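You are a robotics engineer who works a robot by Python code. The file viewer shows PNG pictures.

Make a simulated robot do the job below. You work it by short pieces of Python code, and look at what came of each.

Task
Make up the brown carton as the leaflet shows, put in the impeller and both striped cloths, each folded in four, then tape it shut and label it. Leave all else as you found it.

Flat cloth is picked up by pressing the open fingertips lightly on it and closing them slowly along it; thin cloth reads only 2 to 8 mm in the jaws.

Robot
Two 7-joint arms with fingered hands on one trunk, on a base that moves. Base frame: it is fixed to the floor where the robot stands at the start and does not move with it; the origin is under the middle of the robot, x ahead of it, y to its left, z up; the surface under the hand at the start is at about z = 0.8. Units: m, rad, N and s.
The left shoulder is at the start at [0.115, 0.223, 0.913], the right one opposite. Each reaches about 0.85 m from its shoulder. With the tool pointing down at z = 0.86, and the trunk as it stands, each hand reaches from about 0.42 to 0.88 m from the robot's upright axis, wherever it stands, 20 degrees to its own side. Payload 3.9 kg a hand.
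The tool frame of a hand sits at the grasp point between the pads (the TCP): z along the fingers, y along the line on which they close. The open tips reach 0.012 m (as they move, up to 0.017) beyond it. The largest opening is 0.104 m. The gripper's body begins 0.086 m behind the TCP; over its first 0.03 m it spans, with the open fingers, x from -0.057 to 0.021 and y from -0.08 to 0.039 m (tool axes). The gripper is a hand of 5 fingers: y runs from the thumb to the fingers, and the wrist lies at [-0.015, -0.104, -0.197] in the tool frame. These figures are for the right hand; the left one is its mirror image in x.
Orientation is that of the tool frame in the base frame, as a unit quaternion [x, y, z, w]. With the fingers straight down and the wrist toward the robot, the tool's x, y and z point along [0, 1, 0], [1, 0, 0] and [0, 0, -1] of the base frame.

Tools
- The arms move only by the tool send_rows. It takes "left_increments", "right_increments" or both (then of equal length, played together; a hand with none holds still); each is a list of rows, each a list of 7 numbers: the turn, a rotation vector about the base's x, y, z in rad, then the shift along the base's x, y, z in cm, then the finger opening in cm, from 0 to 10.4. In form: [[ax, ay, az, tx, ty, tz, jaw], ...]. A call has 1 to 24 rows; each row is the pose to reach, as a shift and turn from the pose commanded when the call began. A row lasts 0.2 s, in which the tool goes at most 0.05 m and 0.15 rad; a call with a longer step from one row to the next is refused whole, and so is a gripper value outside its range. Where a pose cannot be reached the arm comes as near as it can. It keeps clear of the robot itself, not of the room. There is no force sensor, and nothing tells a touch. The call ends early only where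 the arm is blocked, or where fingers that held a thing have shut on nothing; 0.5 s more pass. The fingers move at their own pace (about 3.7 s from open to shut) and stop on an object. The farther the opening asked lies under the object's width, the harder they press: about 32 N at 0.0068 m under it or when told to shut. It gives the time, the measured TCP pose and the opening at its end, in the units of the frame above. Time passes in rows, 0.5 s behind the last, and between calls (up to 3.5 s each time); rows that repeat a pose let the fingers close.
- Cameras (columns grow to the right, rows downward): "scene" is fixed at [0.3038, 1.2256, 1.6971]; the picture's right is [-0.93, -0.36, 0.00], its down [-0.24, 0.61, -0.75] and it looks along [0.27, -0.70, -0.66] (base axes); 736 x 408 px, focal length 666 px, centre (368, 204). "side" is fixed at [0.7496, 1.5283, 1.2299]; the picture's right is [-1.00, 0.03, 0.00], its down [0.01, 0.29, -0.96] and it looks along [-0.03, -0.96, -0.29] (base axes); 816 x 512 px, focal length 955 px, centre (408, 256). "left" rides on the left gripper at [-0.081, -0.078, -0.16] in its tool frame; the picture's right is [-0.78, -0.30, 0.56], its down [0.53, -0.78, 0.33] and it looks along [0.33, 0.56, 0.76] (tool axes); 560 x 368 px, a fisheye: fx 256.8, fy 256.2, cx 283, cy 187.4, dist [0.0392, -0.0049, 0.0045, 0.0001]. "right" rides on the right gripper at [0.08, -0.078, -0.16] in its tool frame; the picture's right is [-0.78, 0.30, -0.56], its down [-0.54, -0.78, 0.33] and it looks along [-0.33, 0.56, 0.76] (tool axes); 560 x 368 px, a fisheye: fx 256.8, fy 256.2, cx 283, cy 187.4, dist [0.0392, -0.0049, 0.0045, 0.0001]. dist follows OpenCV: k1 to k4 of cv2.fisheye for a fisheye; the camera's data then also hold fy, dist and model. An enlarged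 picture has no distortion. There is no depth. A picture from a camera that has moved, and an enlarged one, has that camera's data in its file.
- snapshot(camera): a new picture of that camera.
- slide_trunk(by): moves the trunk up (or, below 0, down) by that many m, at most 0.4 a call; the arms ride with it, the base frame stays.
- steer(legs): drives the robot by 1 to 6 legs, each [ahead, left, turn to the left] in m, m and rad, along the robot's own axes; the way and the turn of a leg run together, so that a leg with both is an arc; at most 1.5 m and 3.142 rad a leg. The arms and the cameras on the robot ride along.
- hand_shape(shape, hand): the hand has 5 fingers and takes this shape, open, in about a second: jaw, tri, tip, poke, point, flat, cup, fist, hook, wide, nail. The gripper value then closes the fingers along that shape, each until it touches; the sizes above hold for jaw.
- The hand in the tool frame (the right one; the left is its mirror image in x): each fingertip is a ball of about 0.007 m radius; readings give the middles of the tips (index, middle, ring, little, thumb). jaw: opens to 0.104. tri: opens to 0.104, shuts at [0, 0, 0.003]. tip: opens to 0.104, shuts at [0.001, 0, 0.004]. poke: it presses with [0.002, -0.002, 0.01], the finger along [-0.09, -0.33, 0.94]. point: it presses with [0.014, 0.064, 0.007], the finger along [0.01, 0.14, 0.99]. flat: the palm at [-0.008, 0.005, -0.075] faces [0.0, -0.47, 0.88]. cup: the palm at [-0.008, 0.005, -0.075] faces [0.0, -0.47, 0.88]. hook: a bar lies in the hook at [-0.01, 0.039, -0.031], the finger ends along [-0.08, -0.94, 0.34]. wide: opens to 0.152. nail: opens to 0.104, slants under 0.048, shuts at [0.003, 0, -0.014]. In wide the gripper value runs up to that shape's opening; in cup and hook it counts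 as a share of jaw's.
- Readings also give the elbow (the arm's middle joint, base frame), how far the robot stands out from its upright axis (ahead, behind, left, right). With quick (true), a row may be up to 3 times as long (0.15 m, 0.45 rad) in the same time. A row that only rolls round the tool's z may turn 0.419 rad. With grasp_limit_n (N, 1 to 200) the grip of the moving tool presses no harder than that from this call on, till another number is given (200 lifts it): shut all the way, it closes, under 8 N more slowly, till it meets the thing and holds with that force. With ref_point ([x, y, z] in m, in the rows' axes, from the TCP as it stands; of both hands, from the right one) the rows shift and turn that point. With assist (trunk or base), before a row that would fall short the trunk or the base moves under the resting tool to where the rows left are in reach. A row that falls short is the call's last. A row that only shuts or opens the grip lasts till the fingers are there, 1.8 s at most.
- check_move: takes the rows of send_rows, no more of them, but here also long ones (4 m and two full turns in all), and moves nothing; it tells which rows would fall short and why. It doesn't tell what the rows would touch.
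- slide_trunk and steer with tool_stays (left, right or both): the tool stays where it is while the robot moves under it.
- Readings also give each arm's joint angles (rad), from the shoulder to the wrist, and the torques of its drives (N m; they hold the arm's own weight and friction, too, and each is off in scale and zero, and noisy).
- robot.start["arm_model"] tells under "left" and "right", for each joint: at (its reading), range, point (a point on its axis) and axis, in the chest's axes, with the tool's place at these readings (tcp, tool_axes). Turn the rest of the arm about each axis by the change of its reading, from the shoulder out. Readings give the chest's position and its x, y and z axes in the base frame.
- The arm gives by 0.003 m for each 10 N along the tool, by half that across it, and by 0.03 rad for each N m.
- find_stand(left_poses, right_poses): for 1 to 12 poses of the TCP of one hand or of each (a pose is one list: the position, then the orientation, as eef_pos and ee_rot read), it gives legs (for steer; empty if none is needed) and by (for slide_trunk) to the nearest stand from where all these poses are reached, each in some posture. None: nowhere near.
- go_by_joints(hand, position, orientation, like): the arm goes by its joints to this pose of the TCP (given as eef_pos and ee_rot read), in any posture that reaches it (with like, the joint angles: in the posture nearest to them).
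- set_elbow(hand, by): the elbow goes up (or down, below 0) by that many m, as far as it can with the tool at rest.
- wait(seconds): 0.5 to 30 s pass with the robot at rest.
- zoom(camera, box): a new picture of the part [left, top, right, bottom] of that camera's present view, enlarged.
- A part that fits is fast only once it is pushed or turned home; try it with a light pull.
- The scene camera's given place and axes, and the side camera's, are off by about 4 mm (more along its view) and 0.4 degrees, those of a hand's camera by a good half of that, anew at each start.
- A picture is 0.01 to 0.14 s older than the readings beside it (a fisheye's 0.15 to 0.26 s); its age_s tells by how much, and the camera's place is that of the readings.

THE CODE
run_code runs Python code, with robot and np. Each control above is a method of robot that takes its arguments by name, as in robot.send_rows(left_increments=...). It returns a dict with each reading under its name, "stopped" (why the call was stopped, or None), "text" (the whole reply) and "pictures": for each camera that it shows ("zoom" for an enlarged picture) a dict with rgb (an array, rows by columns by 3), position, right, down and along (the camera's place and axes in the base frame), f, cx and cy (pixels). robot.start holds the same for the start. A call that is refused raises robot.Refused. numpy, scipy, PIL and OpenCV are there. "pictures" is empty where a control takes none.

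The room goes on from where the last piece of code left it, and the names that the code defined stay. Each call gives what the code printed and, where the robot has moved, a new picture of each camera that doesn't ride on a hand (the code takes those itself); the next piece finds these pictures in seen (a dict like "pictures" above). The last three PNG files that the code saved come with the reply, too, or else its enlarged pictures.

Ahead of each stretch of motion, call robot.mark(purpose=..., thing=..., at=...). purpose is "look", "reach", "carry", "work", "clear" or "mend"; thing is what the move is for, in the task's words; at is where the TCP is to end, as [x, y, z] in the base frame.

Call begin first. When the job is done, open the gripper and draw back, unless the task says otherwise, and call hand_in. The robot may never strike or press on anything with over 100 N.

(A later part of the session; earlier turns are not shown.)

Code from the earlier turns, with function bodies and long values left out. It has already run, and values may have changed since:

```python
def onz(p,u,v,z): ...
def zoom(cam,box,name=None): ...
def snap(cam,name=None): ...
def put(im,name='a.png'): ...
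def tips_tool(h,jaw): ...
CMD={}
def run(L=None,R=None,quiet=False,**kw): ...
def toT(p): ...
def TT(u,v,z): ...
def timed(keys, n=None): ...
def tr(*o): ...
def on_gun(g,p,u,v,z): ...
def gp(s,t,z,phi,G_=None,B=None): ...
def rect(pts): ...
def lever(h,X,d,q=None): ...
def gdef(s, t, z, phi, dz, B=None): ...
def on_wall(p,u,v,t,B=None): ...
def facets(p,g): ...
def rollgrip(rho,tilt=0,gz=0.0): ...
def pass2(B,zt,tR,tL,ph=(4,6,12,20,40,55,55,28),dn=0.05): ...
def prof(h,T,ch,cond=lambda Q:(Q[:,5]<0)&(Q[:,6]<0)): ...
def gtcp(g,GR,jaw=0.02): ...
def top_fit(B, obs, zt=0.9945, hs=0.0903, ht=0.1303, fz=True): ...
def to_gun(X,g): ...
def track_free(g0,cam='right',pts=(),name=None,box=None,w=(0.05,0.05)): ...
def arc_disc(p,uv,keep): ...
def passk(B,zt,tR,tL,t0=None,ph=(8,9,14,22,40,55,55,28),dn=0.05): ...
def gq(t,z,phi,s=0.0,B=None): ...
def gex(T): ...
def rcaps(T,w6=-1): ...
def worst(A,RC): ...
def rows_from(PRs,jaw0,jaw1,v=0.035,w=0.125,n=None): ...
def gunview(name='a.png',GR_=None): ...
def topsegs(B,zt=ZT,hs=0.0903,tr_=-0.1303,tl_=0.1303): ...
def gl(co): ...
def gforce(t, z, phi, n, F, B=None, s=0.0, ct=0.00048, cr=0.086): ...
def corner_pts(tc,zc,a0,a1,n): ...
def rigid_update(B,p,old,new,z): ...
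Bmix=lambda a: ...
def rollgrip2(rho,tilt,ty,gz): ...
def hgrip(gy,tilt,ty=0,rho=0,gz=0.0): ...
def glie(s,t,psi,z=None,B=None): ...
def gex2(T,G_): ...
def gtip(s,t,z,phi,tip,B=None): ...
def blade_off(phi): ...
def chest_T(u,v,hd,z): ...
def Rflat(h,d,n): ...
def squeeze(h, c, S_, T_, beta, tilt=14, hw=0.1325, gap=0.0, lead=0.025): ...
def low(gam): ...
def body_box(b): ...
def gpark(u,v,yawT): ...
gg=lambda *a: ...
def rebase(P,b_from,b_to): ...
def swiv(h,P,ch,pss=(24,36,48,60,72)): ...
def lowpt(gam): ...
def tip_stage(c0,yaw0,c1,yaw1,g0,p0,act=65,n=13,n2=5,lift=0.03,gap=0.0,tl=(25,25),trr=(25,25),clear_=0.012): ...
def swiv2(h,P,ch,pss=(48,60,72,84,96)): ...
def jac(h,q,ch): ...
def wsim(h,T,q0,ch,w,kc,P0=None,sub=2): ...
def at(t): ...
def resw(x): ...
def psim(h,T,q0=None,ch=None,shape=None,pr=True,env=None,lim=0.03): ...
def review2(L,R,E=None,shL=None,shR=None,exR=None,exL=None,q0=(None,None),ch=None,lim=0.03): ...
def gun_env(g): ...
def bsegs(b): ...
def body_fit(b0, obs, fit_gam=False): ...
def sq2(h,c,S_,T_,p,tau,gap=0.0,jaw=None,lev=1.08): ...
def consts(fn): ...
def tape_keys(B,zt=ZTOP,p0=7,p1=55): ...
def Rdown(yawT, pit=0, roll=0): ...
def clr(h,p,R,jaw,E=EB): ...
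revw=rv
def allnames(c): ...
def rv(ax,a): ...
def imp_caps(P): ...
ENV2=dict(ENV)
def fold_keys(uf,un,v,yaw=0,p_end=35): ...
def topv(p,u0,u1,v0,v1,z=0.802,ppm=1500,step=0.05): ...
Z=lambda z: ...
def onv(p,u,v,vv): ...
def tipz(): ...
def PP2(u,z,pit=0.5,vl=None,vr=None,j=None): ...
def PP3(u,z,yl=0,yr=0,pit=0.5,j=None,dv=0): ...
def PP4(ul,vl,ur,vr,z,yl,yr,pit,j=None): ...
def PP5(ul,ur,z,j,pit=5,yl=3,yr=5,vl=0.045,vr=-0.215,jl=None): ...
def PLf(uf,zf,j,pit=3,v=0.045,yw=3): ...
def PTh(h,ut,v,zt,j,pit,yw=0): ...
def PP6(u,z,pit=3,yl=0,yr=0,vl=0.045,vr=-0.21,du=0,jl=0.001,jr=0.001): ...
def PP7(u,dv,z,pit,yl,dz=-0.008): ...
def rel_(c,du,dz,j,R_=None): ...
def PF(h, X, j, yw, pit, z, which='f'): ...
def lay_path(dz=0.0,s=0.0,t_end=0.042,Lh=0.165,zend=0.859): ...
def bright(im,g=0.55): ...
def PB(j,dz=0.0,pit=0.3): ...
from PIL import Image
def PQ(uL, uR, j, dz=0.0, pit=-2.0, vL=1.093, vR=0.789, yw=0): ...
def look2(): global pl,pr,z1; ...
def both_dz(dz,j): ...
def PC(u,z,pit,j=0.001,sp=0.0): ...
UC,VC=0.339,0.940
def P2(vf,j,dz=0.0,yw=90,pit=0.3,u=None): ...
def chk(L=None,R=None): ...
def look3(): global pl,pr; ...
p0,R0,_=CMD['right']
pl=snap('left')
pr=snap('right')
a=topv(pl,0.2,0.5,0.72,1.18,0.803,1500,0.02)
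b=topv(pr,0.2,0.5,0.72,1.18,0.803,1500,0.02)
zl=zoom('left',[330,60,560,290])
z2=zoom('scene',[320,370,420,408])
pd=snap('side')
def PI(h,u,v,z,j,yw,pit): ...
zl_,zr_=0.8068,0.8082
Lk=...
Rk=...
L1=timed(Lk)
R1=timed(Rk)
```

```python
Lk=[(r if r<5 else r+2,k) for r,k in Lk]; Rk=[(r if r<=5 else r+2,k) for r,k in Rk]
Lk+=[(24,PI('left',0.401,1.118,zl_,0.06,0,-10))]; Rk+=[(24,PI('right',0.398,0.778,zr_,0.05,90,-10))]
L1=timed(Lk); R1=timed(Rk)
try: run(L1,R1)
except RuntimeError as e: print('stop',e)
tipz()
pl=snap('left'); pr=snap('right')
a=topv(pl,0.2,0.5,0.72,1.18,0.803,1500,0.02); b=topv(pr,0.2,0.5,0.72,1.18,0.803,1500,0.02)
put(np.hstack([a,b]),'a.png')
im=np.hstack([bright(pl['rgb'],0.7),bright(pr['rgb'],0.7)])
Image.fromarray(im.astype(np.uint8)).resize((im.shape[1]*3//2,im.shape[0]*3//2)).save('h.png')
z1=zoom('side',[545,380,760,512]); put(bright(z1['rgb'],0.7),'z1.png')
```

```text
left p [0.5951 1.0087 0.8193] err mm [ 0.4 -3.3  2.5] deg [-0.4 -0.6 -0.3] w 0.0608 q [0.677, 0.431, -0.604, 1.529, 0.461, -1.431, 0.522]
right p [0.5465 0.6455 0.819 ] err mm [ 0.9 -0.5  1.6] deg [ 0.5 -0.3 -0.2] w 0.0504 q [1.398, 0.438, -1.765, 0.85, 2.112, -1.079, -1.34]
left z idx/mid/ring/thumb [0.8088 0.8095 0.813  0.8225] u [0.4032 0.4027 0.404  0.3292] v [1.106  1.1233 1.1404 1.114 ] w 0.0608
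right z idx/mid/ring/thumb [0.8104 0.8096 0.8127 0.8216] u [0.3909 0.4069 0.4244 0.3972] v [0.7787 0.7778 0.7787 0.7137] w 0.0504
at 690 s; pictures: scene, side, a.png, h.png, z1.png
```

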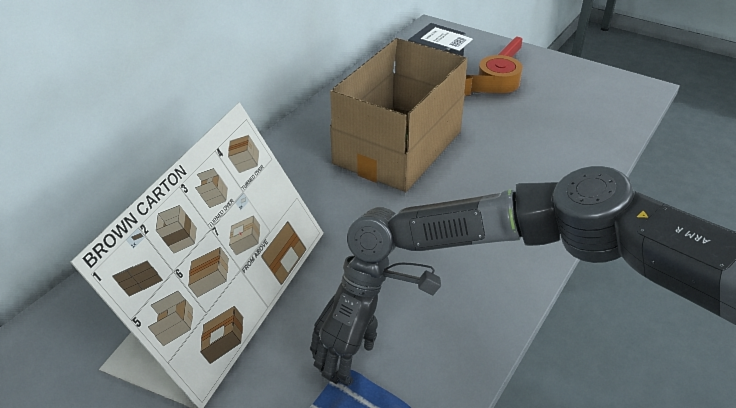

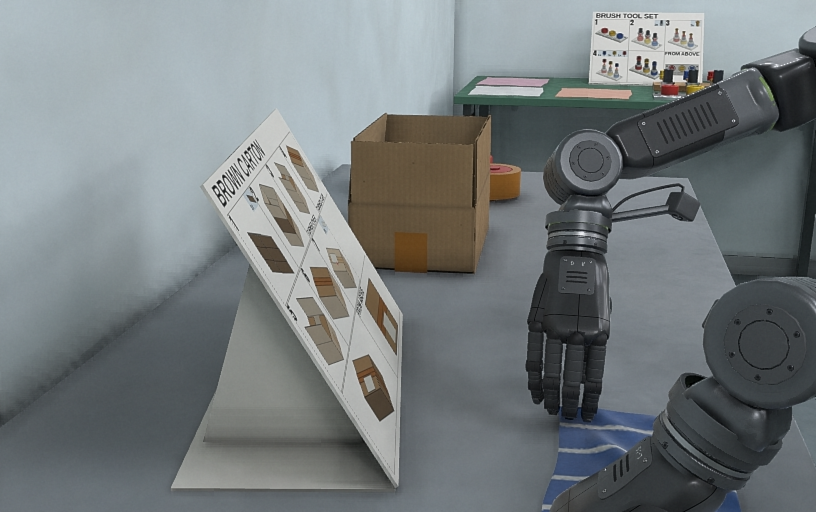

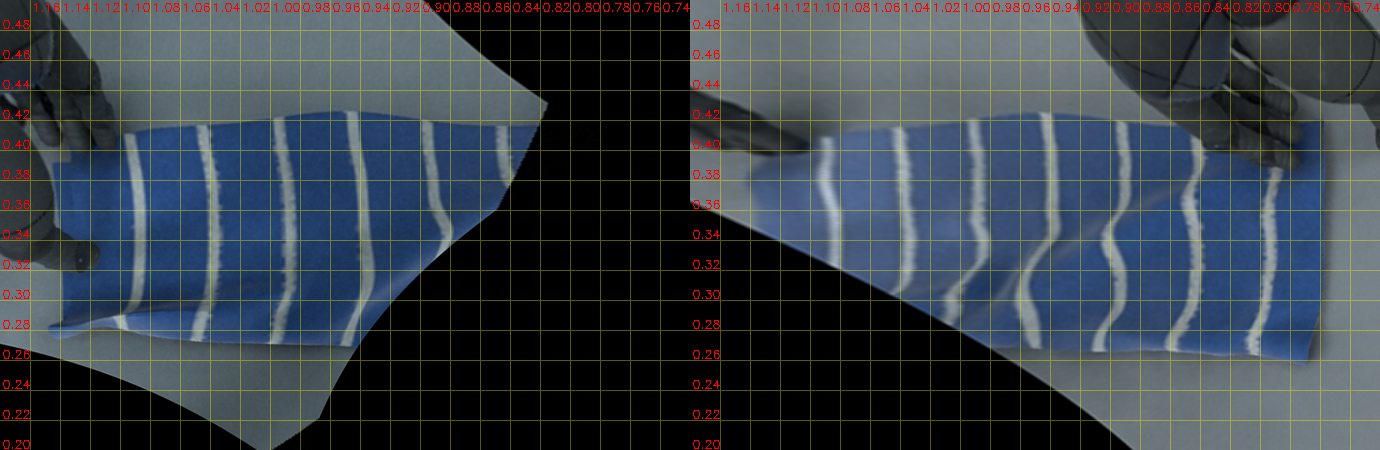

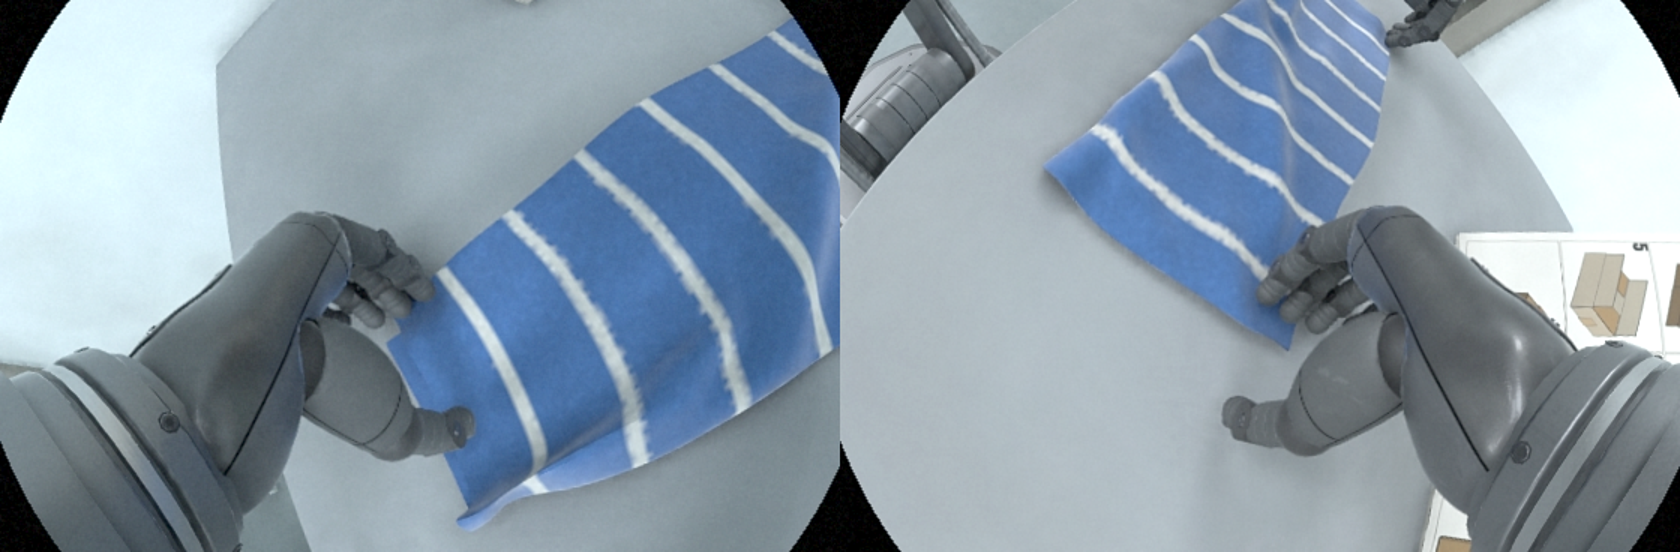

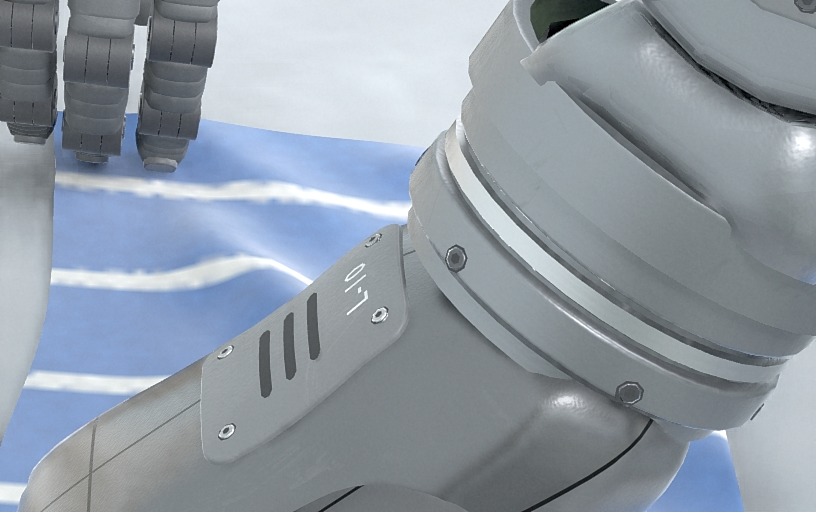

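```python
robot.mark(purpose='reach',thing='blue striped cloth',at=TT(0.345,0.946,0.83).tolist())
UC=0.344; VC=0.946
Lk=[(0,CMD['left']),(2,PI('left',0.402,1.116,0.822,0.06,0,-10)),(5,PI('left',0.395,1.13,0.87,0.06,0,-6)),(13,(TT(0.33,1.16,0.96),Rdown(-12,8),0.04))]
Rk=[(0,CMD['right']),(2,PI('right',0.399,0.78,0.822,0.05,90,-10)),(5,PI('right',0.39,0.82,0.855,0.04,90,-6)),(11,P2(VC+0.0204,0.027,0.035)),(13,P2(VC+0.0204,0.027,0.022))]
L1=timed(Lk); R1=timed(Rk)
o=revw(L1,R1,ENV2)
run(L1,R1); look3()
```

```text
left n 13 ikerr 0.0000 margin 0.48 (J6 row 5) elbow z min 0.964 q [ 0.6   0.73 -0.41  2.    0.69 -1.39  0.41] {'table': (0.004, 0)}
right n 13 ikerr 0.0000 margin 0.66 (J2 row 12) elbow z min 1.111 q [ 1.35  0.26 -1.67  1.08  1.98 -0.87 -0.98] {'table': (0.005, 0)}
 arms 0.146 row 9 chest 0.266 steps [0.018, 0.054] [0.036, 0.029]
  near: table:L 0.004@0, table:R 0.005@0
left p [0.5702 1.0629 0.96  ] err mm [ 0.7 -0.2  0. ] deg [-0.  -0.   0.1] w 0.038 q [0.595, 0.717, -0.387, 2.011, 0.67, -1.41, 0.403]
right p [0.5383 0.8504 0.835 ] err mm [ 0.7 -0.6 -0.3] deg [-0.3 -0.  -0.1] w 0.028 q [1.401, 0.257, -1.772, 1.093, 2.07, -0.82, -0.997]
at 694 s; pictures: scene, side, h.png, a.png
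```

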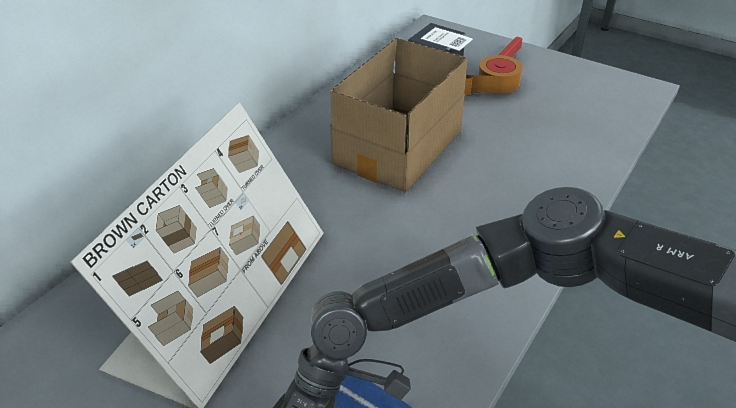

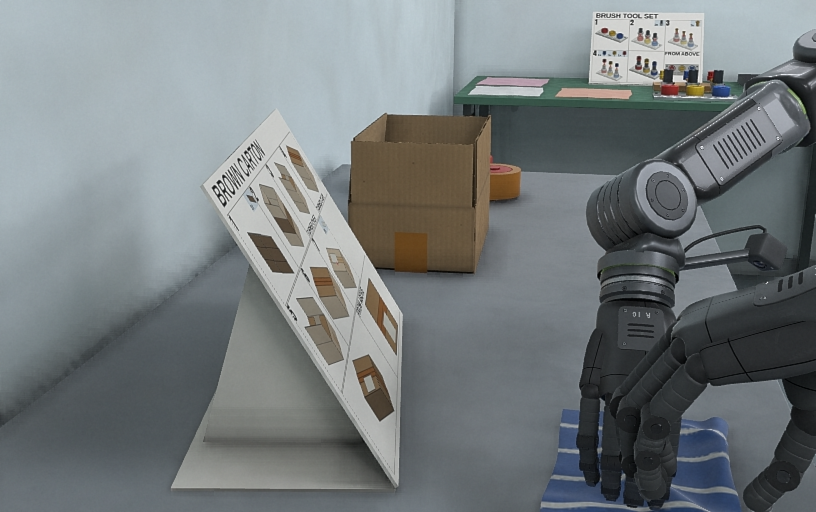

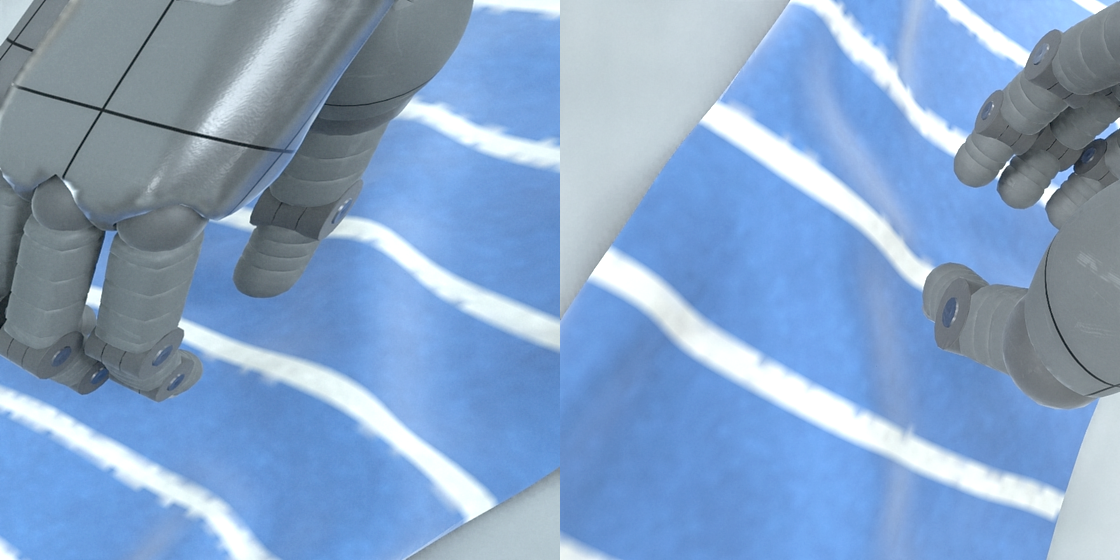

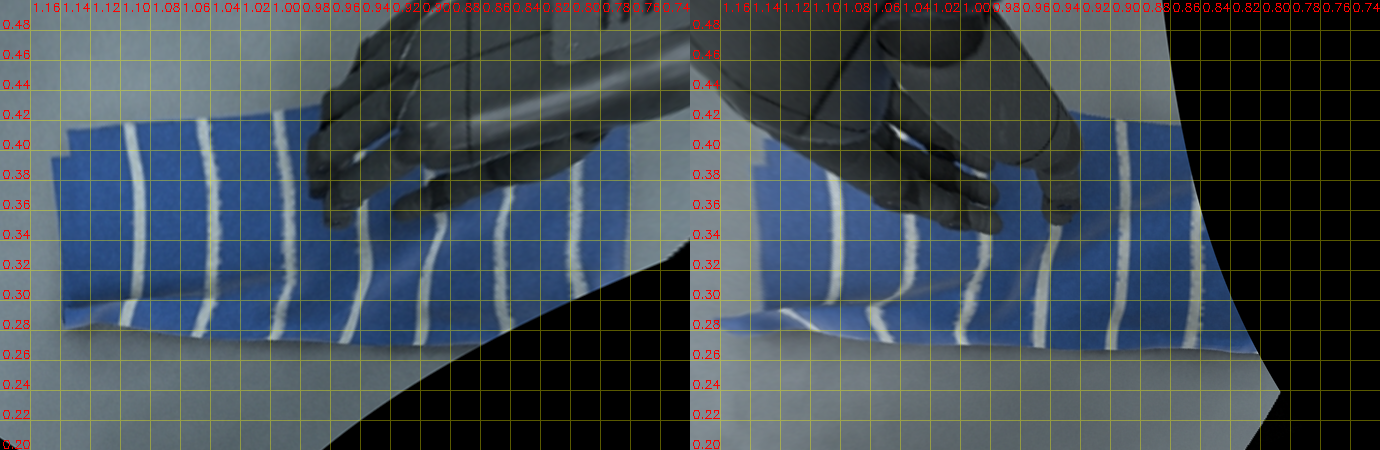

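```python
robot.mark(purpose='work',thing='blue striped cloth',at=TT(0.348,0.951,0.812).tolist())
UC=0.348; VC=0.944; vf=VC+0.0215
R1=[P2(vf,0.029,0.012,pit=1.0),P2(vf,0.029,0.004,pit=1.2),P2(vf,0.029,-0.0012,pit=1.2),P2(vf,0.029,-0.0012,pit=1.2)]+[P2(vf,j,-0.0012,pit=1.2) for j in (0.0255,0.022,0.0185,0.015)]
try: run(None,R1)
except RuntimeError as e: print('stop',e)
tipz(); look3()
z1=zoom('side',[525,380,760,512]); put(bright(z1['rgb'],0.7),'z1.png')
```

```text
left p [0.5701 1.0629 0.96  ] err mm [ 0.6 -0.2  0. ] deg [-0.1 -0.2  0.2] w 0.0404 q [0.595, 0.717, -0.389, 2.009, 0.67, -1.41, 0.403]
right p [0.5433 0.8542 0.8122] err mm [ 0.7 -0.8  0.1] deg [-0.  0.  0.] w 0.0168 q [1.337, 0.223, -1.737, 1.005, 2.075, -0.824, -1.07]
left z idx/mid/ring/thumb [0.9598 0.9599 0.9634 0.9534] u [0.3564 0.3597 0.3633 0.304 ] v [1.1482 1.164  1.1819 1.1654] w 0.0404
right z idx/mid/ring/thumb [0.8111 0.8109 0.8119 0.8118] u [0.3432 0.3601 0.3774 0.3477] v [0.9607 0.9645 0.9615 0.945 ] w 0.0168
at 697 s; pictures: scene, side, h.png, a.png, z1.png
```

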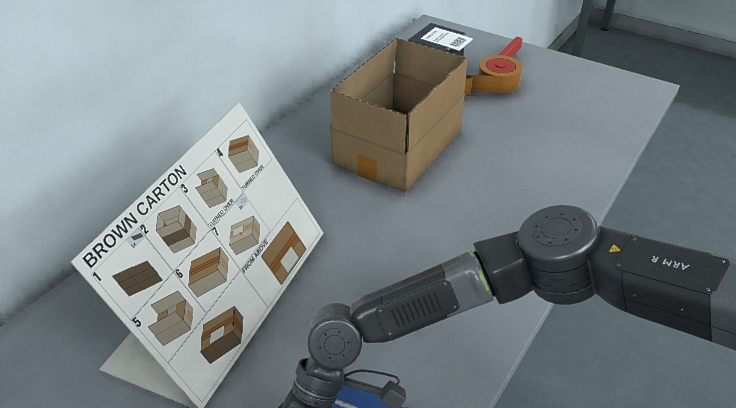

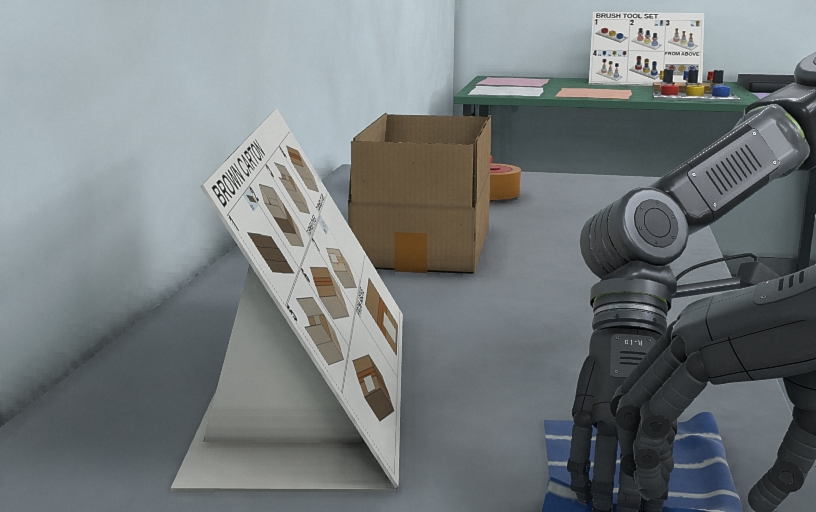

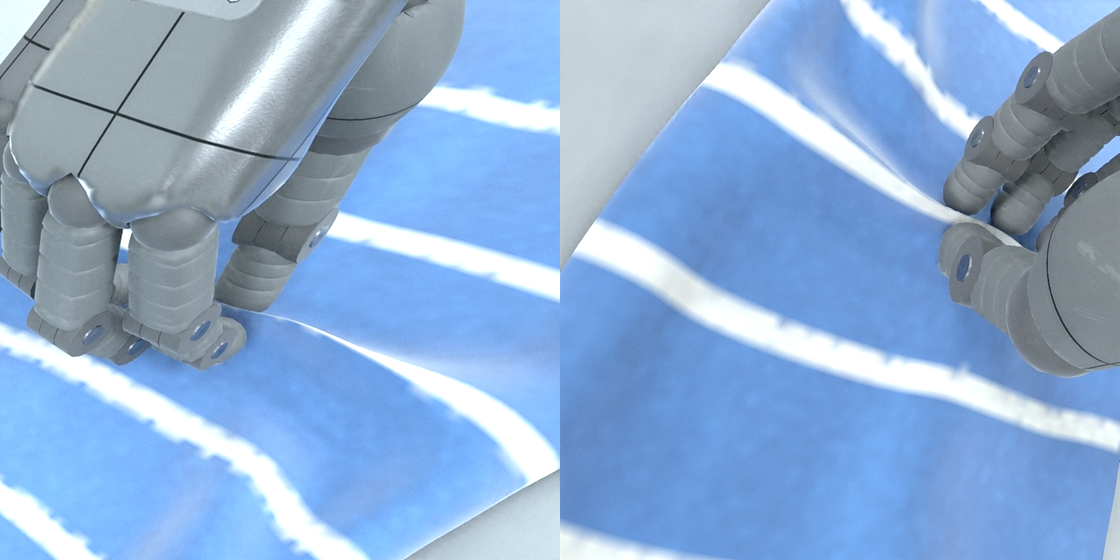

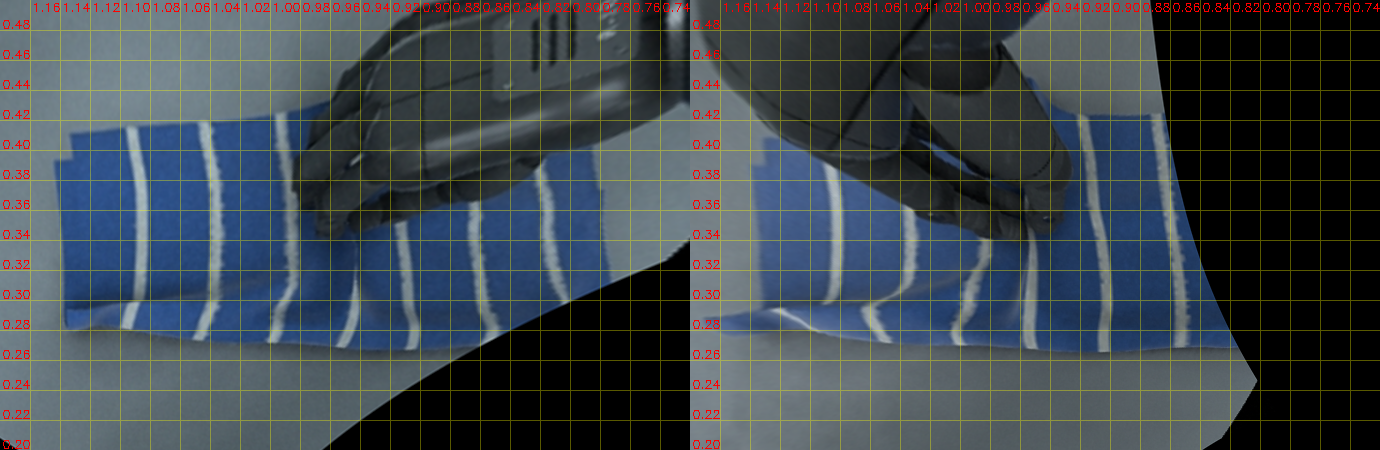

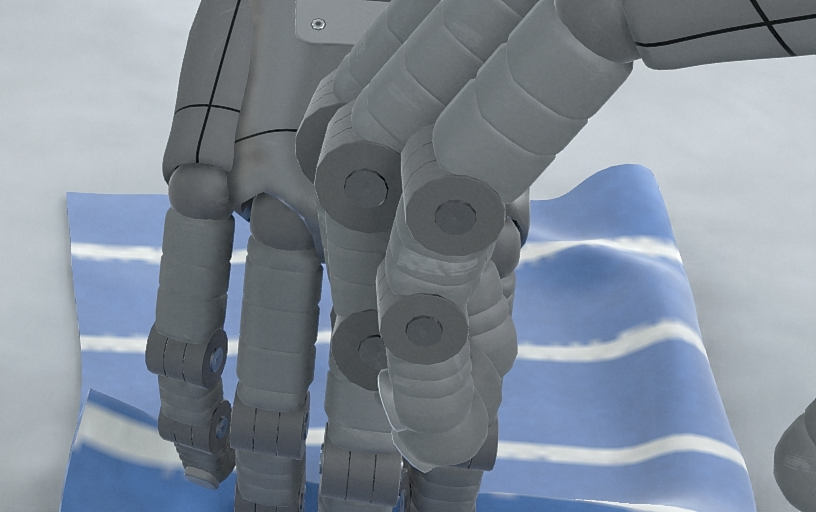

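```python
robot.mark(purpose='mend',thing='blue striped cloth',at=TT(0.32,0.95,0.812).tolist())
p0,R0,_=CMD['right']
zl_,zr_=0.8085,0.8097
Lk=[(0,CMD['left']),(9,PI('left',0.352,1.095,0.86,0.085,0,-8)),(13,PI('left',0.352,1.092,0.82,0.085,0,-8)),(15,PI('left',0.352,1.092,zl_,0.085,0,-8)),(16,PI('left',0.352,1.092,zl_,0.085,0,-8)),(23,PI('left',0.337,1.098,zl_,0.085,0,-8))]
Rk=[(0,CMD['right']),(2,(p0+Z(0.008),R0,0.026)),(5,(p0+Z(0.04),R0,0.035)),(10,PI('right',0.362,0.835,0.845,0.05,90,-9)),(13,PI('right',0.362,0.825,0.82,0.05,90,-10)),(15,PI('right',0.362,0.825,zr_,0.05,90,-10)),(16,PI('right',0.362,0.825,zr_,0.05,90,-10)),(23,PI('right',0.328,0.81,zr_,0.05,90,-10))]
L1=timed(Lk); R1=timed(Rk)
o=revw(L1,R1,ENV2)
try: run(L1,R1)
except RuntimeError as e: print('stop',e)
tipz()
def look4(u0=0.18,u1=0.48,v0=0.72,v1=1.18):
    global pl,pr
    pl=snap('left'); pr=snap('right')
    a=topv(pl,u0,u1,v0,v1,0.803,1500,0.02); b=topv(pr,u0,u1,v0,v1,0.803,1500,0.02)
    put(np.hstack([bright(a,0.75),bright(b,0.75)]),'a.png')
    im=np.hstack([bright(pl['rgb'],0.7),bright(pr['rgb'],0.7)])
    Image.fromarray(im.astype(np.uint8)).resize((im.shape[1]*3//2,im.shape[0]*3//2)).save('h.png')
look4()
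```

```text
left n 23 ikerr 0.0000 margin 0.36 (J6 row 7) elbow z min 0.949 q [ 0.54  0.54 -0.68  1.86  0.42 -1.51  0.72] {'table': (0.001, 14)}
right n 23 ikerr 0.0000 margin 0.62 (J2 row 0) elbow z min 1.105 q [ 1.35  0.6  -1.69  1.3   1.85 -0.98 -1.01] {'table': (0.002, 14)}
 arms 0.098 row 4 chest 0.251 steps [0.017, 0.058] [0.042, 0.05]
  near: table:L 0.001@14, table:R 0.002@14
left p [0.5156 1.0072 0.8197] err mm [-0.  -1.6  0.8] deg [-0.1 -0.3  0. ] w 0.0844 q [0.503, 0.511, -0.625, 1.869, 0.384, -1.524, 0.681]
right p [0.4846 0.6913 0.8188] err mm [ 0.5 -0.8 -0.1] deg [ 0.3 -0.1 -0.1] w 0.05 q [1.459, 0.583, -1.871, 1.311, 1.997, -0.887, -1.049]
left z idx/mid/ring/thumb [0.8096 0.8089 0.8136 0.823 ] u [0.3374 0.3374 0.3385 0.2399] v [1.0885 1.1053 1.1222 1.0945] w 0.0844
right z idx/mid/ring/thumb [0.8095 0.8093 0.813  0.8213] u [0.3204 0.3375 0.3539 0.3259] v [0.809  0.8091 0.8098 0.7464] w 0.05
at 702 s; pictures: scene, side, a.png, h.png
```

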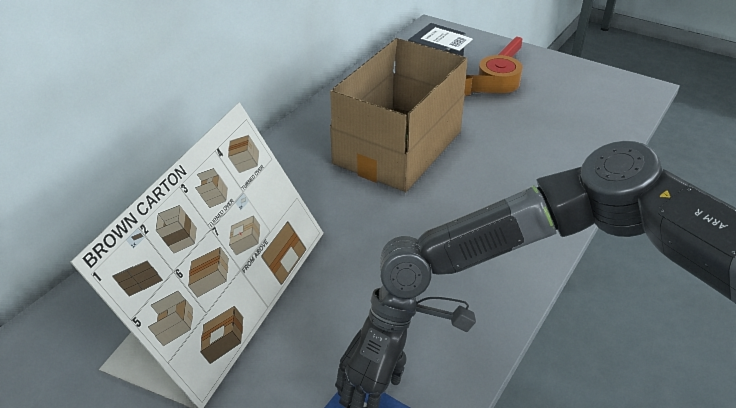

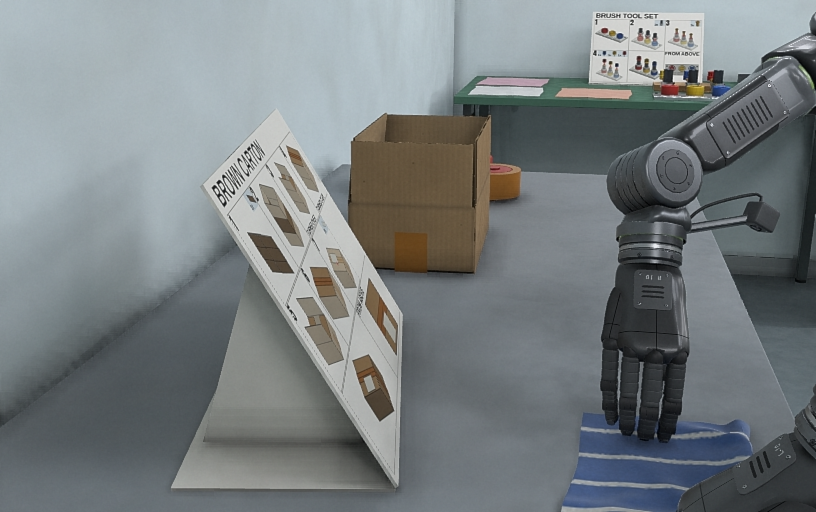

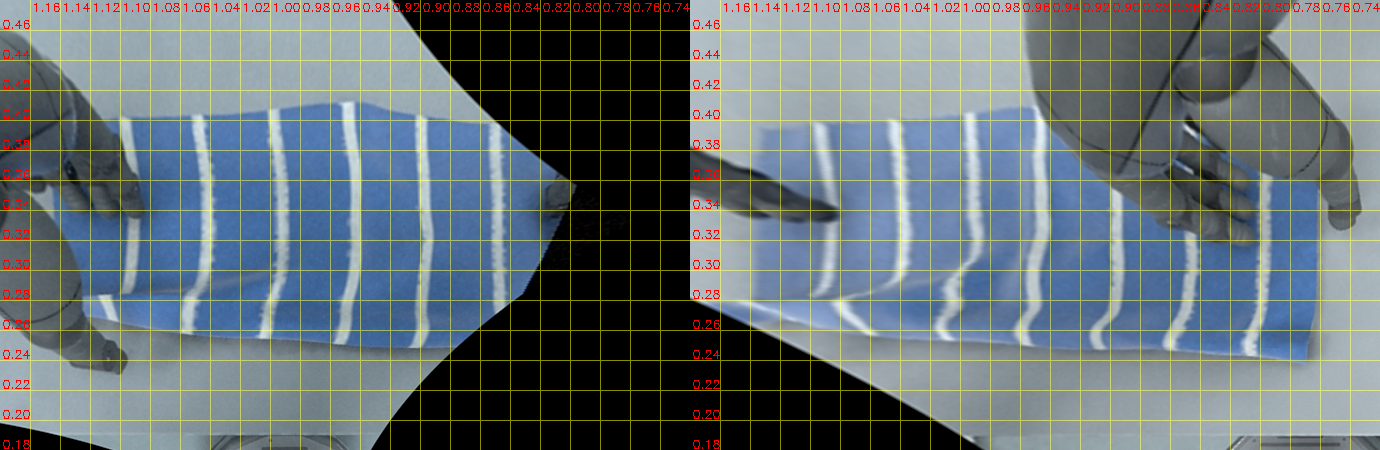

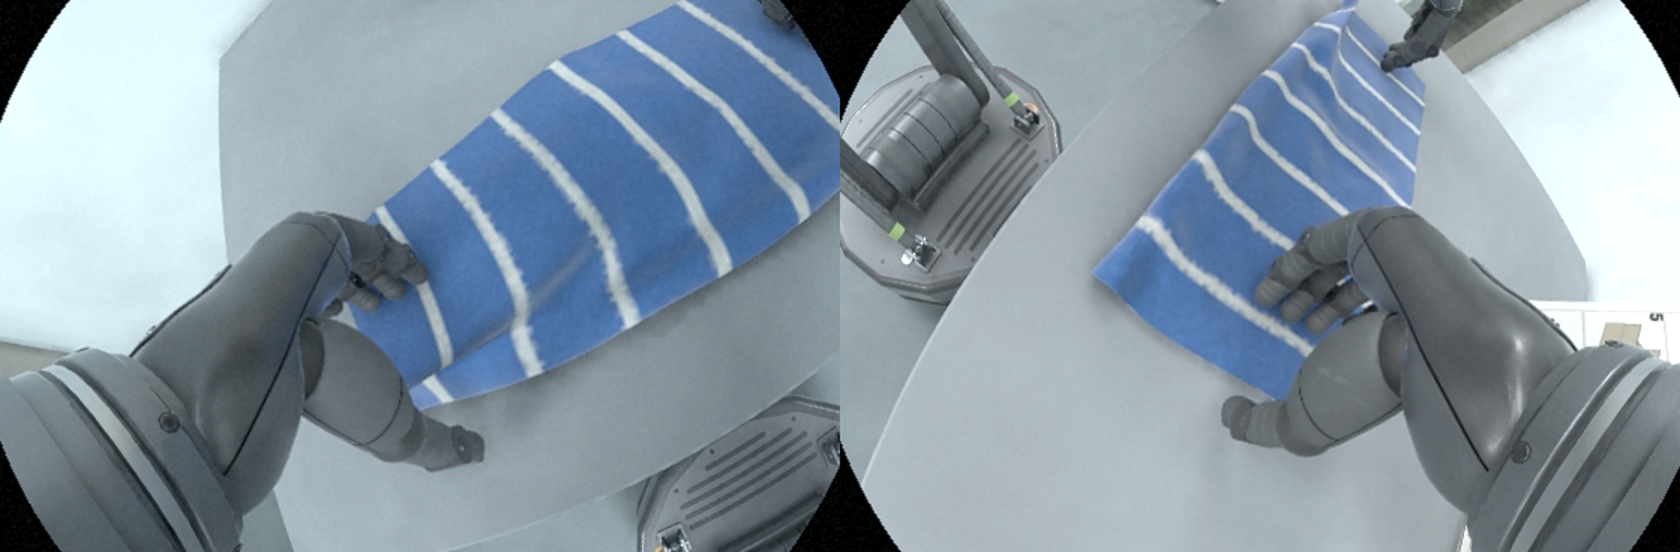

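```python
zr=zoom('right',[150,130,330,310]); put(bright(zr['rgb'],0.6),'z3.png')
z1=zoom('side',[555,395,775,512]); put(bright(z1['rgb'],0.7),'z1.png')
z2=zoom('scene',[320,375,420,408]); put(bright(z2['rgb'],0.7),'z2.png')
```

```text
at 702 s; pictures: z3.png, z1.png, z2.png
```

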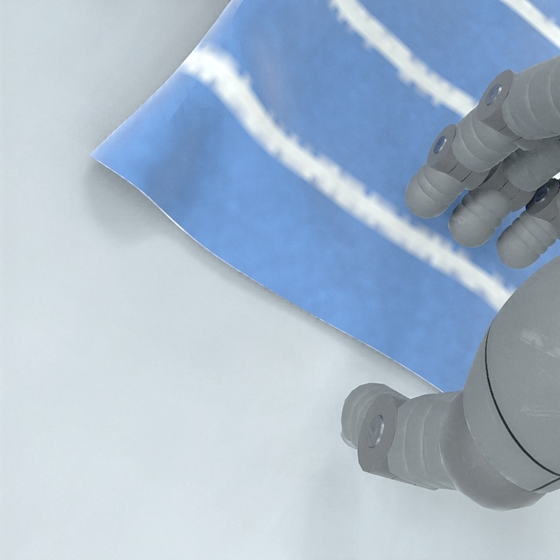

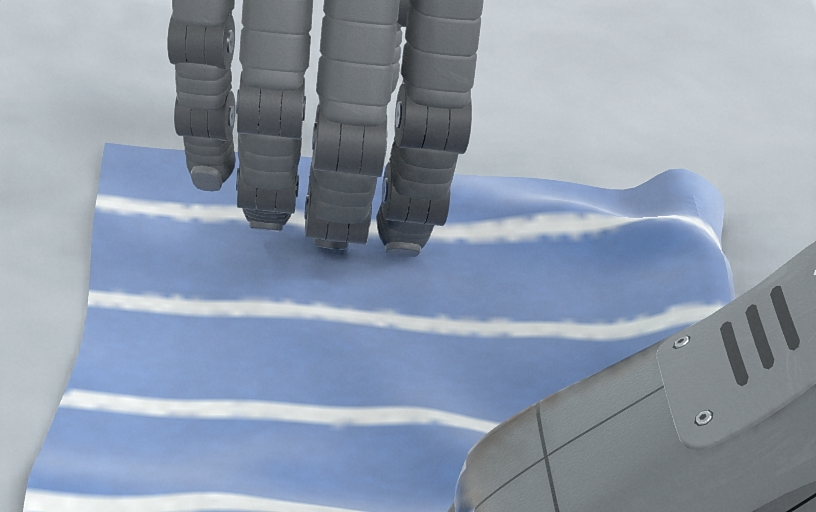

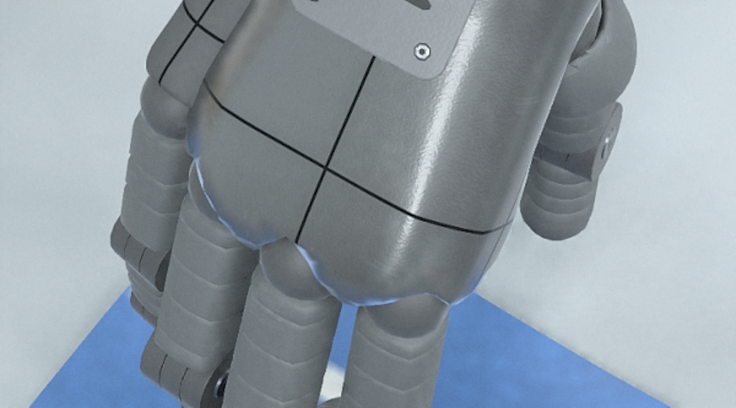

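```python
robot.mark(purpose='mend',thing='blue striped cloth',at=TT(0.272,0.95,0.83).tolist())
def PS(h,uf,ut,v,z,pit=0.5,yw=0):
    # fingers' line at uf, thumb at ut; z is the TCP's height
    js=np.linspace(0.001,0.1,100); sp=[(lambda t:(t[0][1]+t[1][1])/2-t[4][1])(tips_tool(h,j)) for j in js]
    j=float(np.interp(abs(uf-ut),sp,js)); return PF(h,TT(uf,v,0),j,yw,pit,z)
vLp,vRp=1.098,0.804
Lk=[(0,CMD['left']),(2,PI('left',0.338,1.096,0.822,0.085,0,-8)),(8,PS('left',0.308,0.243,vLp,0.85)),(19,PS('left',0.308,0.243,vLp,0.835))]
Rk=[(0,CMD['right']),(2,PI('right',0.328,0.81,0.824,0.05,90,-10)),(5,PI('right',0.325,0.815,0.855,0.055,75,-8)),(17,PS('right',0.308,0.228,vRp,0.848,yw=4)),(19,PS('right',0.308,0.228,vRp,0.835))]
L1=timed(Lk); R1=timed(Rk)
o=revw(L1,R1,ENV2); chk(L1,R1)
```

```text
left n 19 ikerr 0.0000 margin 0.45 (J6 row 2) elbow z min 0.942 q [ 0.43  0.59 -0.64  2.02  0.29 -1.45  0.76] {'table': (0.006, 0)}
right n 19 ikerr 0.0000 margin 0.48 (J4 row 16) elbow z min 1.113 q [ 1.31  0.68 -1.79  2.01  0.51 -1.27  1.6 ] {'table': (0.007, 0)}
 arms 0.094 row 18 chest 0.193 steps [0.008, 0.036] [0.014, 0.123]
  near: table:L 0.006@0, table:R 0.007@0
every row is in reach
left fingertips at the last pose, as now bent (base frame): [[0.55, 0.998, 0.831], [0.554, 1.014, 0.831], [0.558, 1.031, 0.835], [0.561, 1.045, 0.85], [0.455, 1.025, 0.831]]
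right fingertips at the last pose, as now bent (base frame): [[0.466, 0.727, 0.831], [0.463, 0.71, 0.831], [0.459, 0.693, 0.835], [0.459, 0.678, 0.847], [0.402, 0.735, 0.832]]
at 702 s; pictures: scene, side
```

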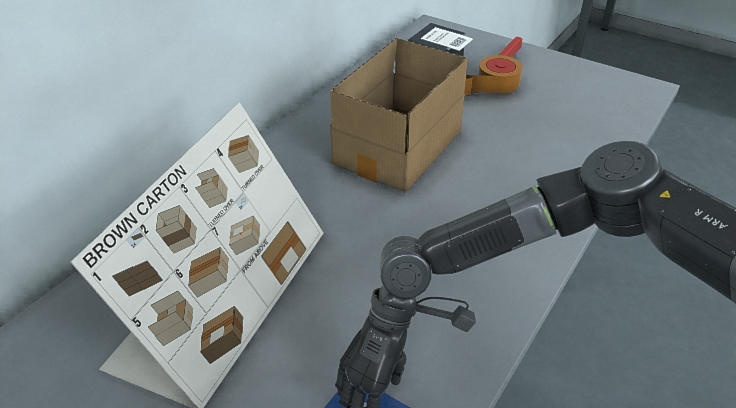

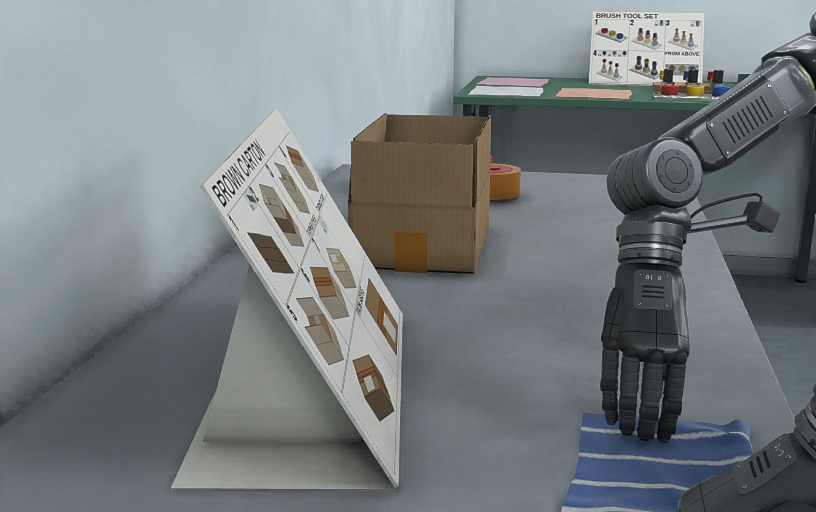

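```python
run(L1,R1); tipz(); look4()
z1=zoom('side',[555,380,795,512]); put(bright(z1['rgb'],0.7),'z1.png')
```

```text
left p [0.5035 1.0141 0.8353] err mm [0.1 0.1 0.3] deg [-0.  -0.1  0.1] w 0.0504 q [0.414, 0.578, -0.621, 2.028, 0.278, -1.457, 0.75]
right p [0.4336 0.7279 0.8345] err mm [ 0.2 -0.5 -0.5] deg [ 0.1  0.  -0. ] w 0.0648 q [1.421, 0.663, -1.916, 2.018, 0.536, -1.225, 1.684]
left z idx/mid/ring/thumb [0.8321 0.8322 0.8355 0.8314] u [0.3077 0.3084 0.3085 0.2437] v [1.092  1.1085 1.1262 1.0984] w 0.0504
right z idx/mid/ring/thumb [0.8309 0.8317 0.8346 0.8312] u [0.3079 0.3085 0.3087 0.2283] v [0.8096 0.7921 0.7742 0.8022] w 0.0648
at 707 s; pictures: scene, side, a.png, h.png, z1.png
```

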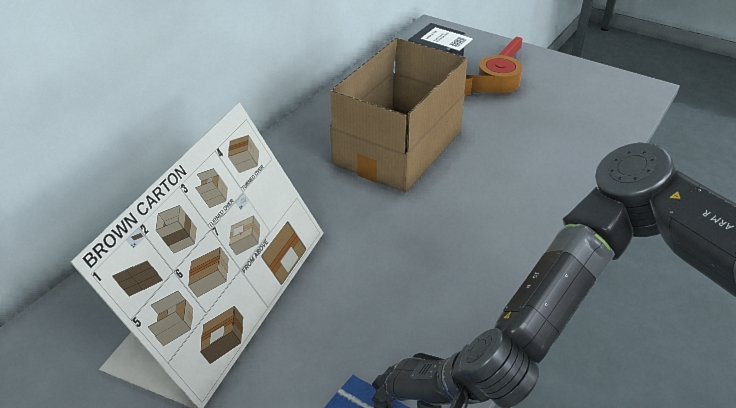

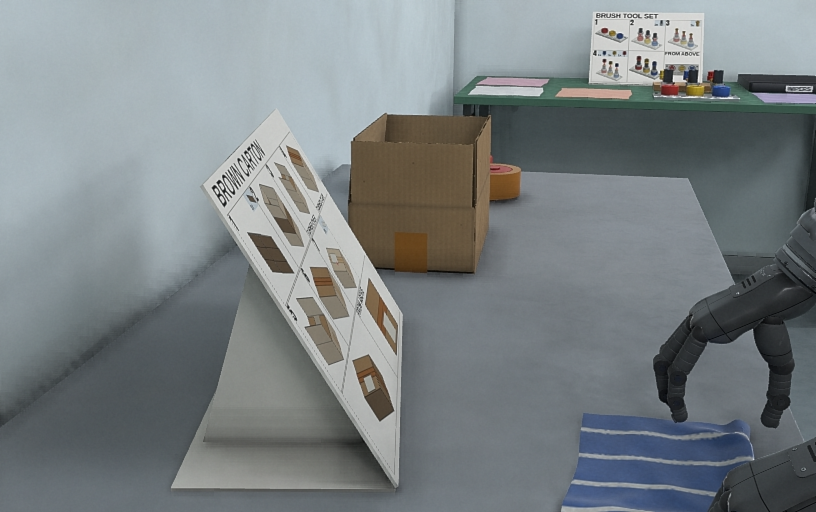

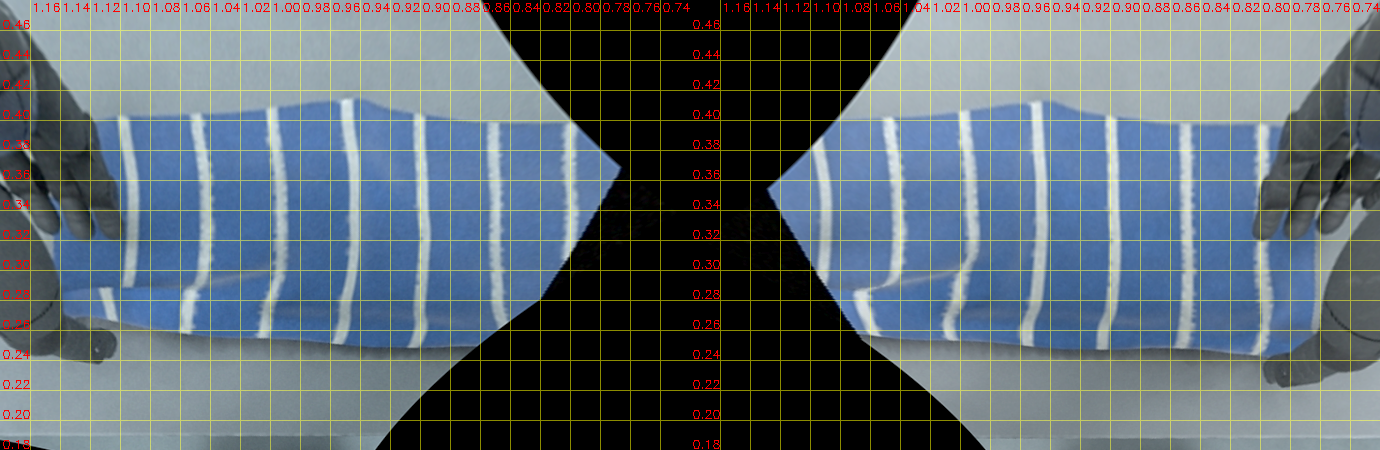

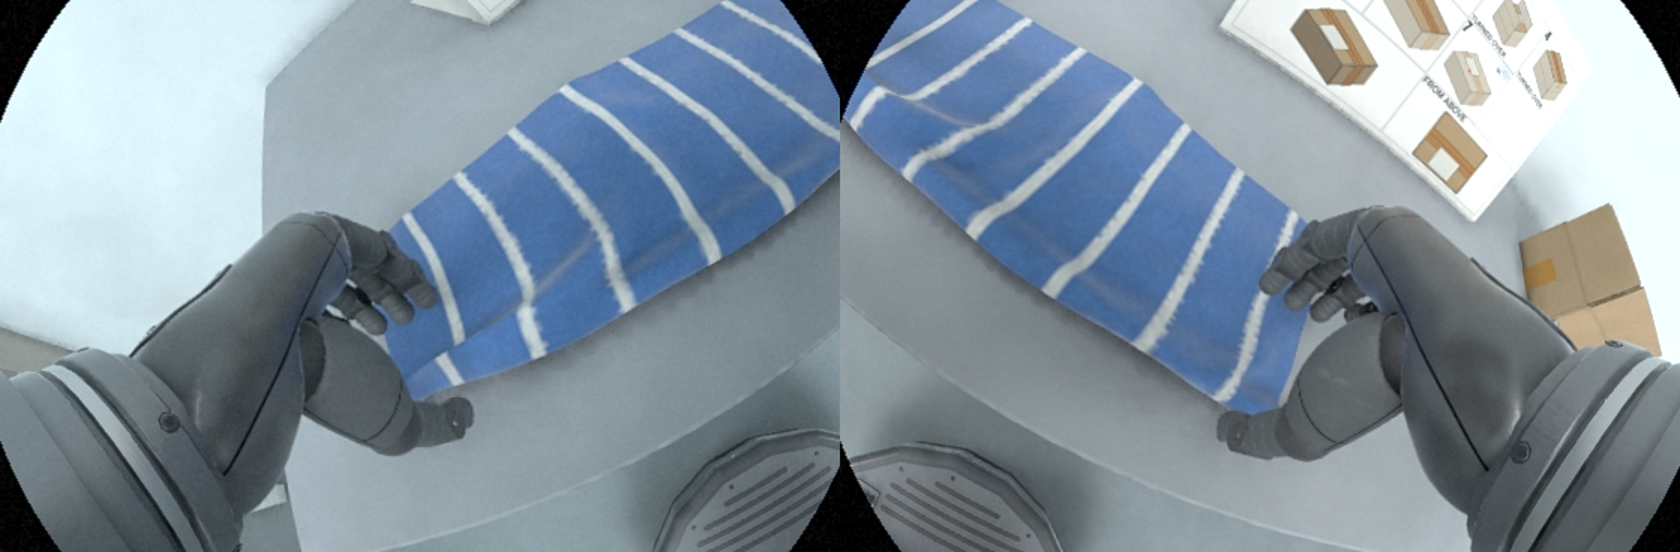

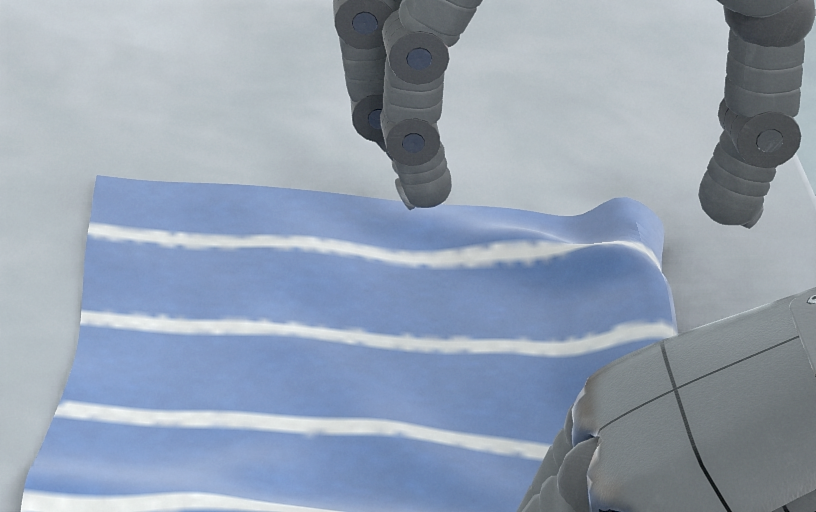

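```python
robot.mark(purpose='mend',thing='blue striped cloth',at=TT(0.274,0.953,0.813).tolist())
vLp,vRp=1.102,0.804; zl_,zr_=0.8116,0.8128
L1=[PS('left',0.308,0.243,vLp,z,0.4) for z in (0.826,0.817,zl_,zl_)]; R1=[PS('right',0.308,0.228,vRp,z,0.4) for z in (0.826,0.818,zr_,zr_)]
for k in np.linspace(0,1,11)[1:]:
    L1.append(PS('left',0.308+(0.299-0.308)*k,0.243+(0.268-0.243)*k,vLp,zl_,0.4)); R1.append(PS('right',0.308+(0.280-0.308)*k,0.228+(0.249-0.228)*k,vRp,zr_,0.4))
print([round(x[2],4) for x in L1],[round(x[2],4) for x in R1])
# opening steps under 3 mm are not made: keep the left in steps of 3.4 mm
try: run(L1,R1)
except RuntimeError as e: print('stop',e)
tipz(); look4()
z1=zoom('side',[555,380,795,512]); put(bright(z1['rgb'],0.7),'z1.png')
```

```text
[0.0507, 0.0507, 0.0507, 0.0507, 0.0473, 0.0438, 0.0404, 0.0369, 0.0335, 0.03, 0.0266, 0.0231, 0.0197, 0.0162] [0.066, 0.066, 0.066, 0.066, 0.061, 0.056, 0.051, 0.0461, 0.0411, 0.0361, 0.0311, 0.0262, 0.0212, 0.0162]
left p [0.5123 1.016  0.8121] err mm [ 0.1 -0.2  0.5] deg [-0.1 -0.2  0.1] w 0.0152 q [0.394, 0.571, -0.628, 1.96, 0.26, -1.379, 0.738]
right p [0.4311 0.7285 0.8133] err mm [ 1.  -0.6  0.5] deg [ 0.  -0.1 -0. ] w 0.0148 q [1.386, 0.649, -1.944, 1.988, 0.485, -1.203, 1.716]
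left z idx/mid/ring/thumb [0.809  0.8092 0.8115 0.8122] u [0.2952 0.2976 0.2965 0.2791] v [1.0962 1.1126 1.1301 1.101 ] w 0.0152
right z idx/mid/ring/thumb [0.811  0.8104 0.8135 0.8128] u [0.2781 0.2786 0.2774 0.2604] v [0.8088 0.7922 0.7754 0.8038] w 0.0148
at 713 s; pictures: scene, side, a.png, h.png, z1.png
```

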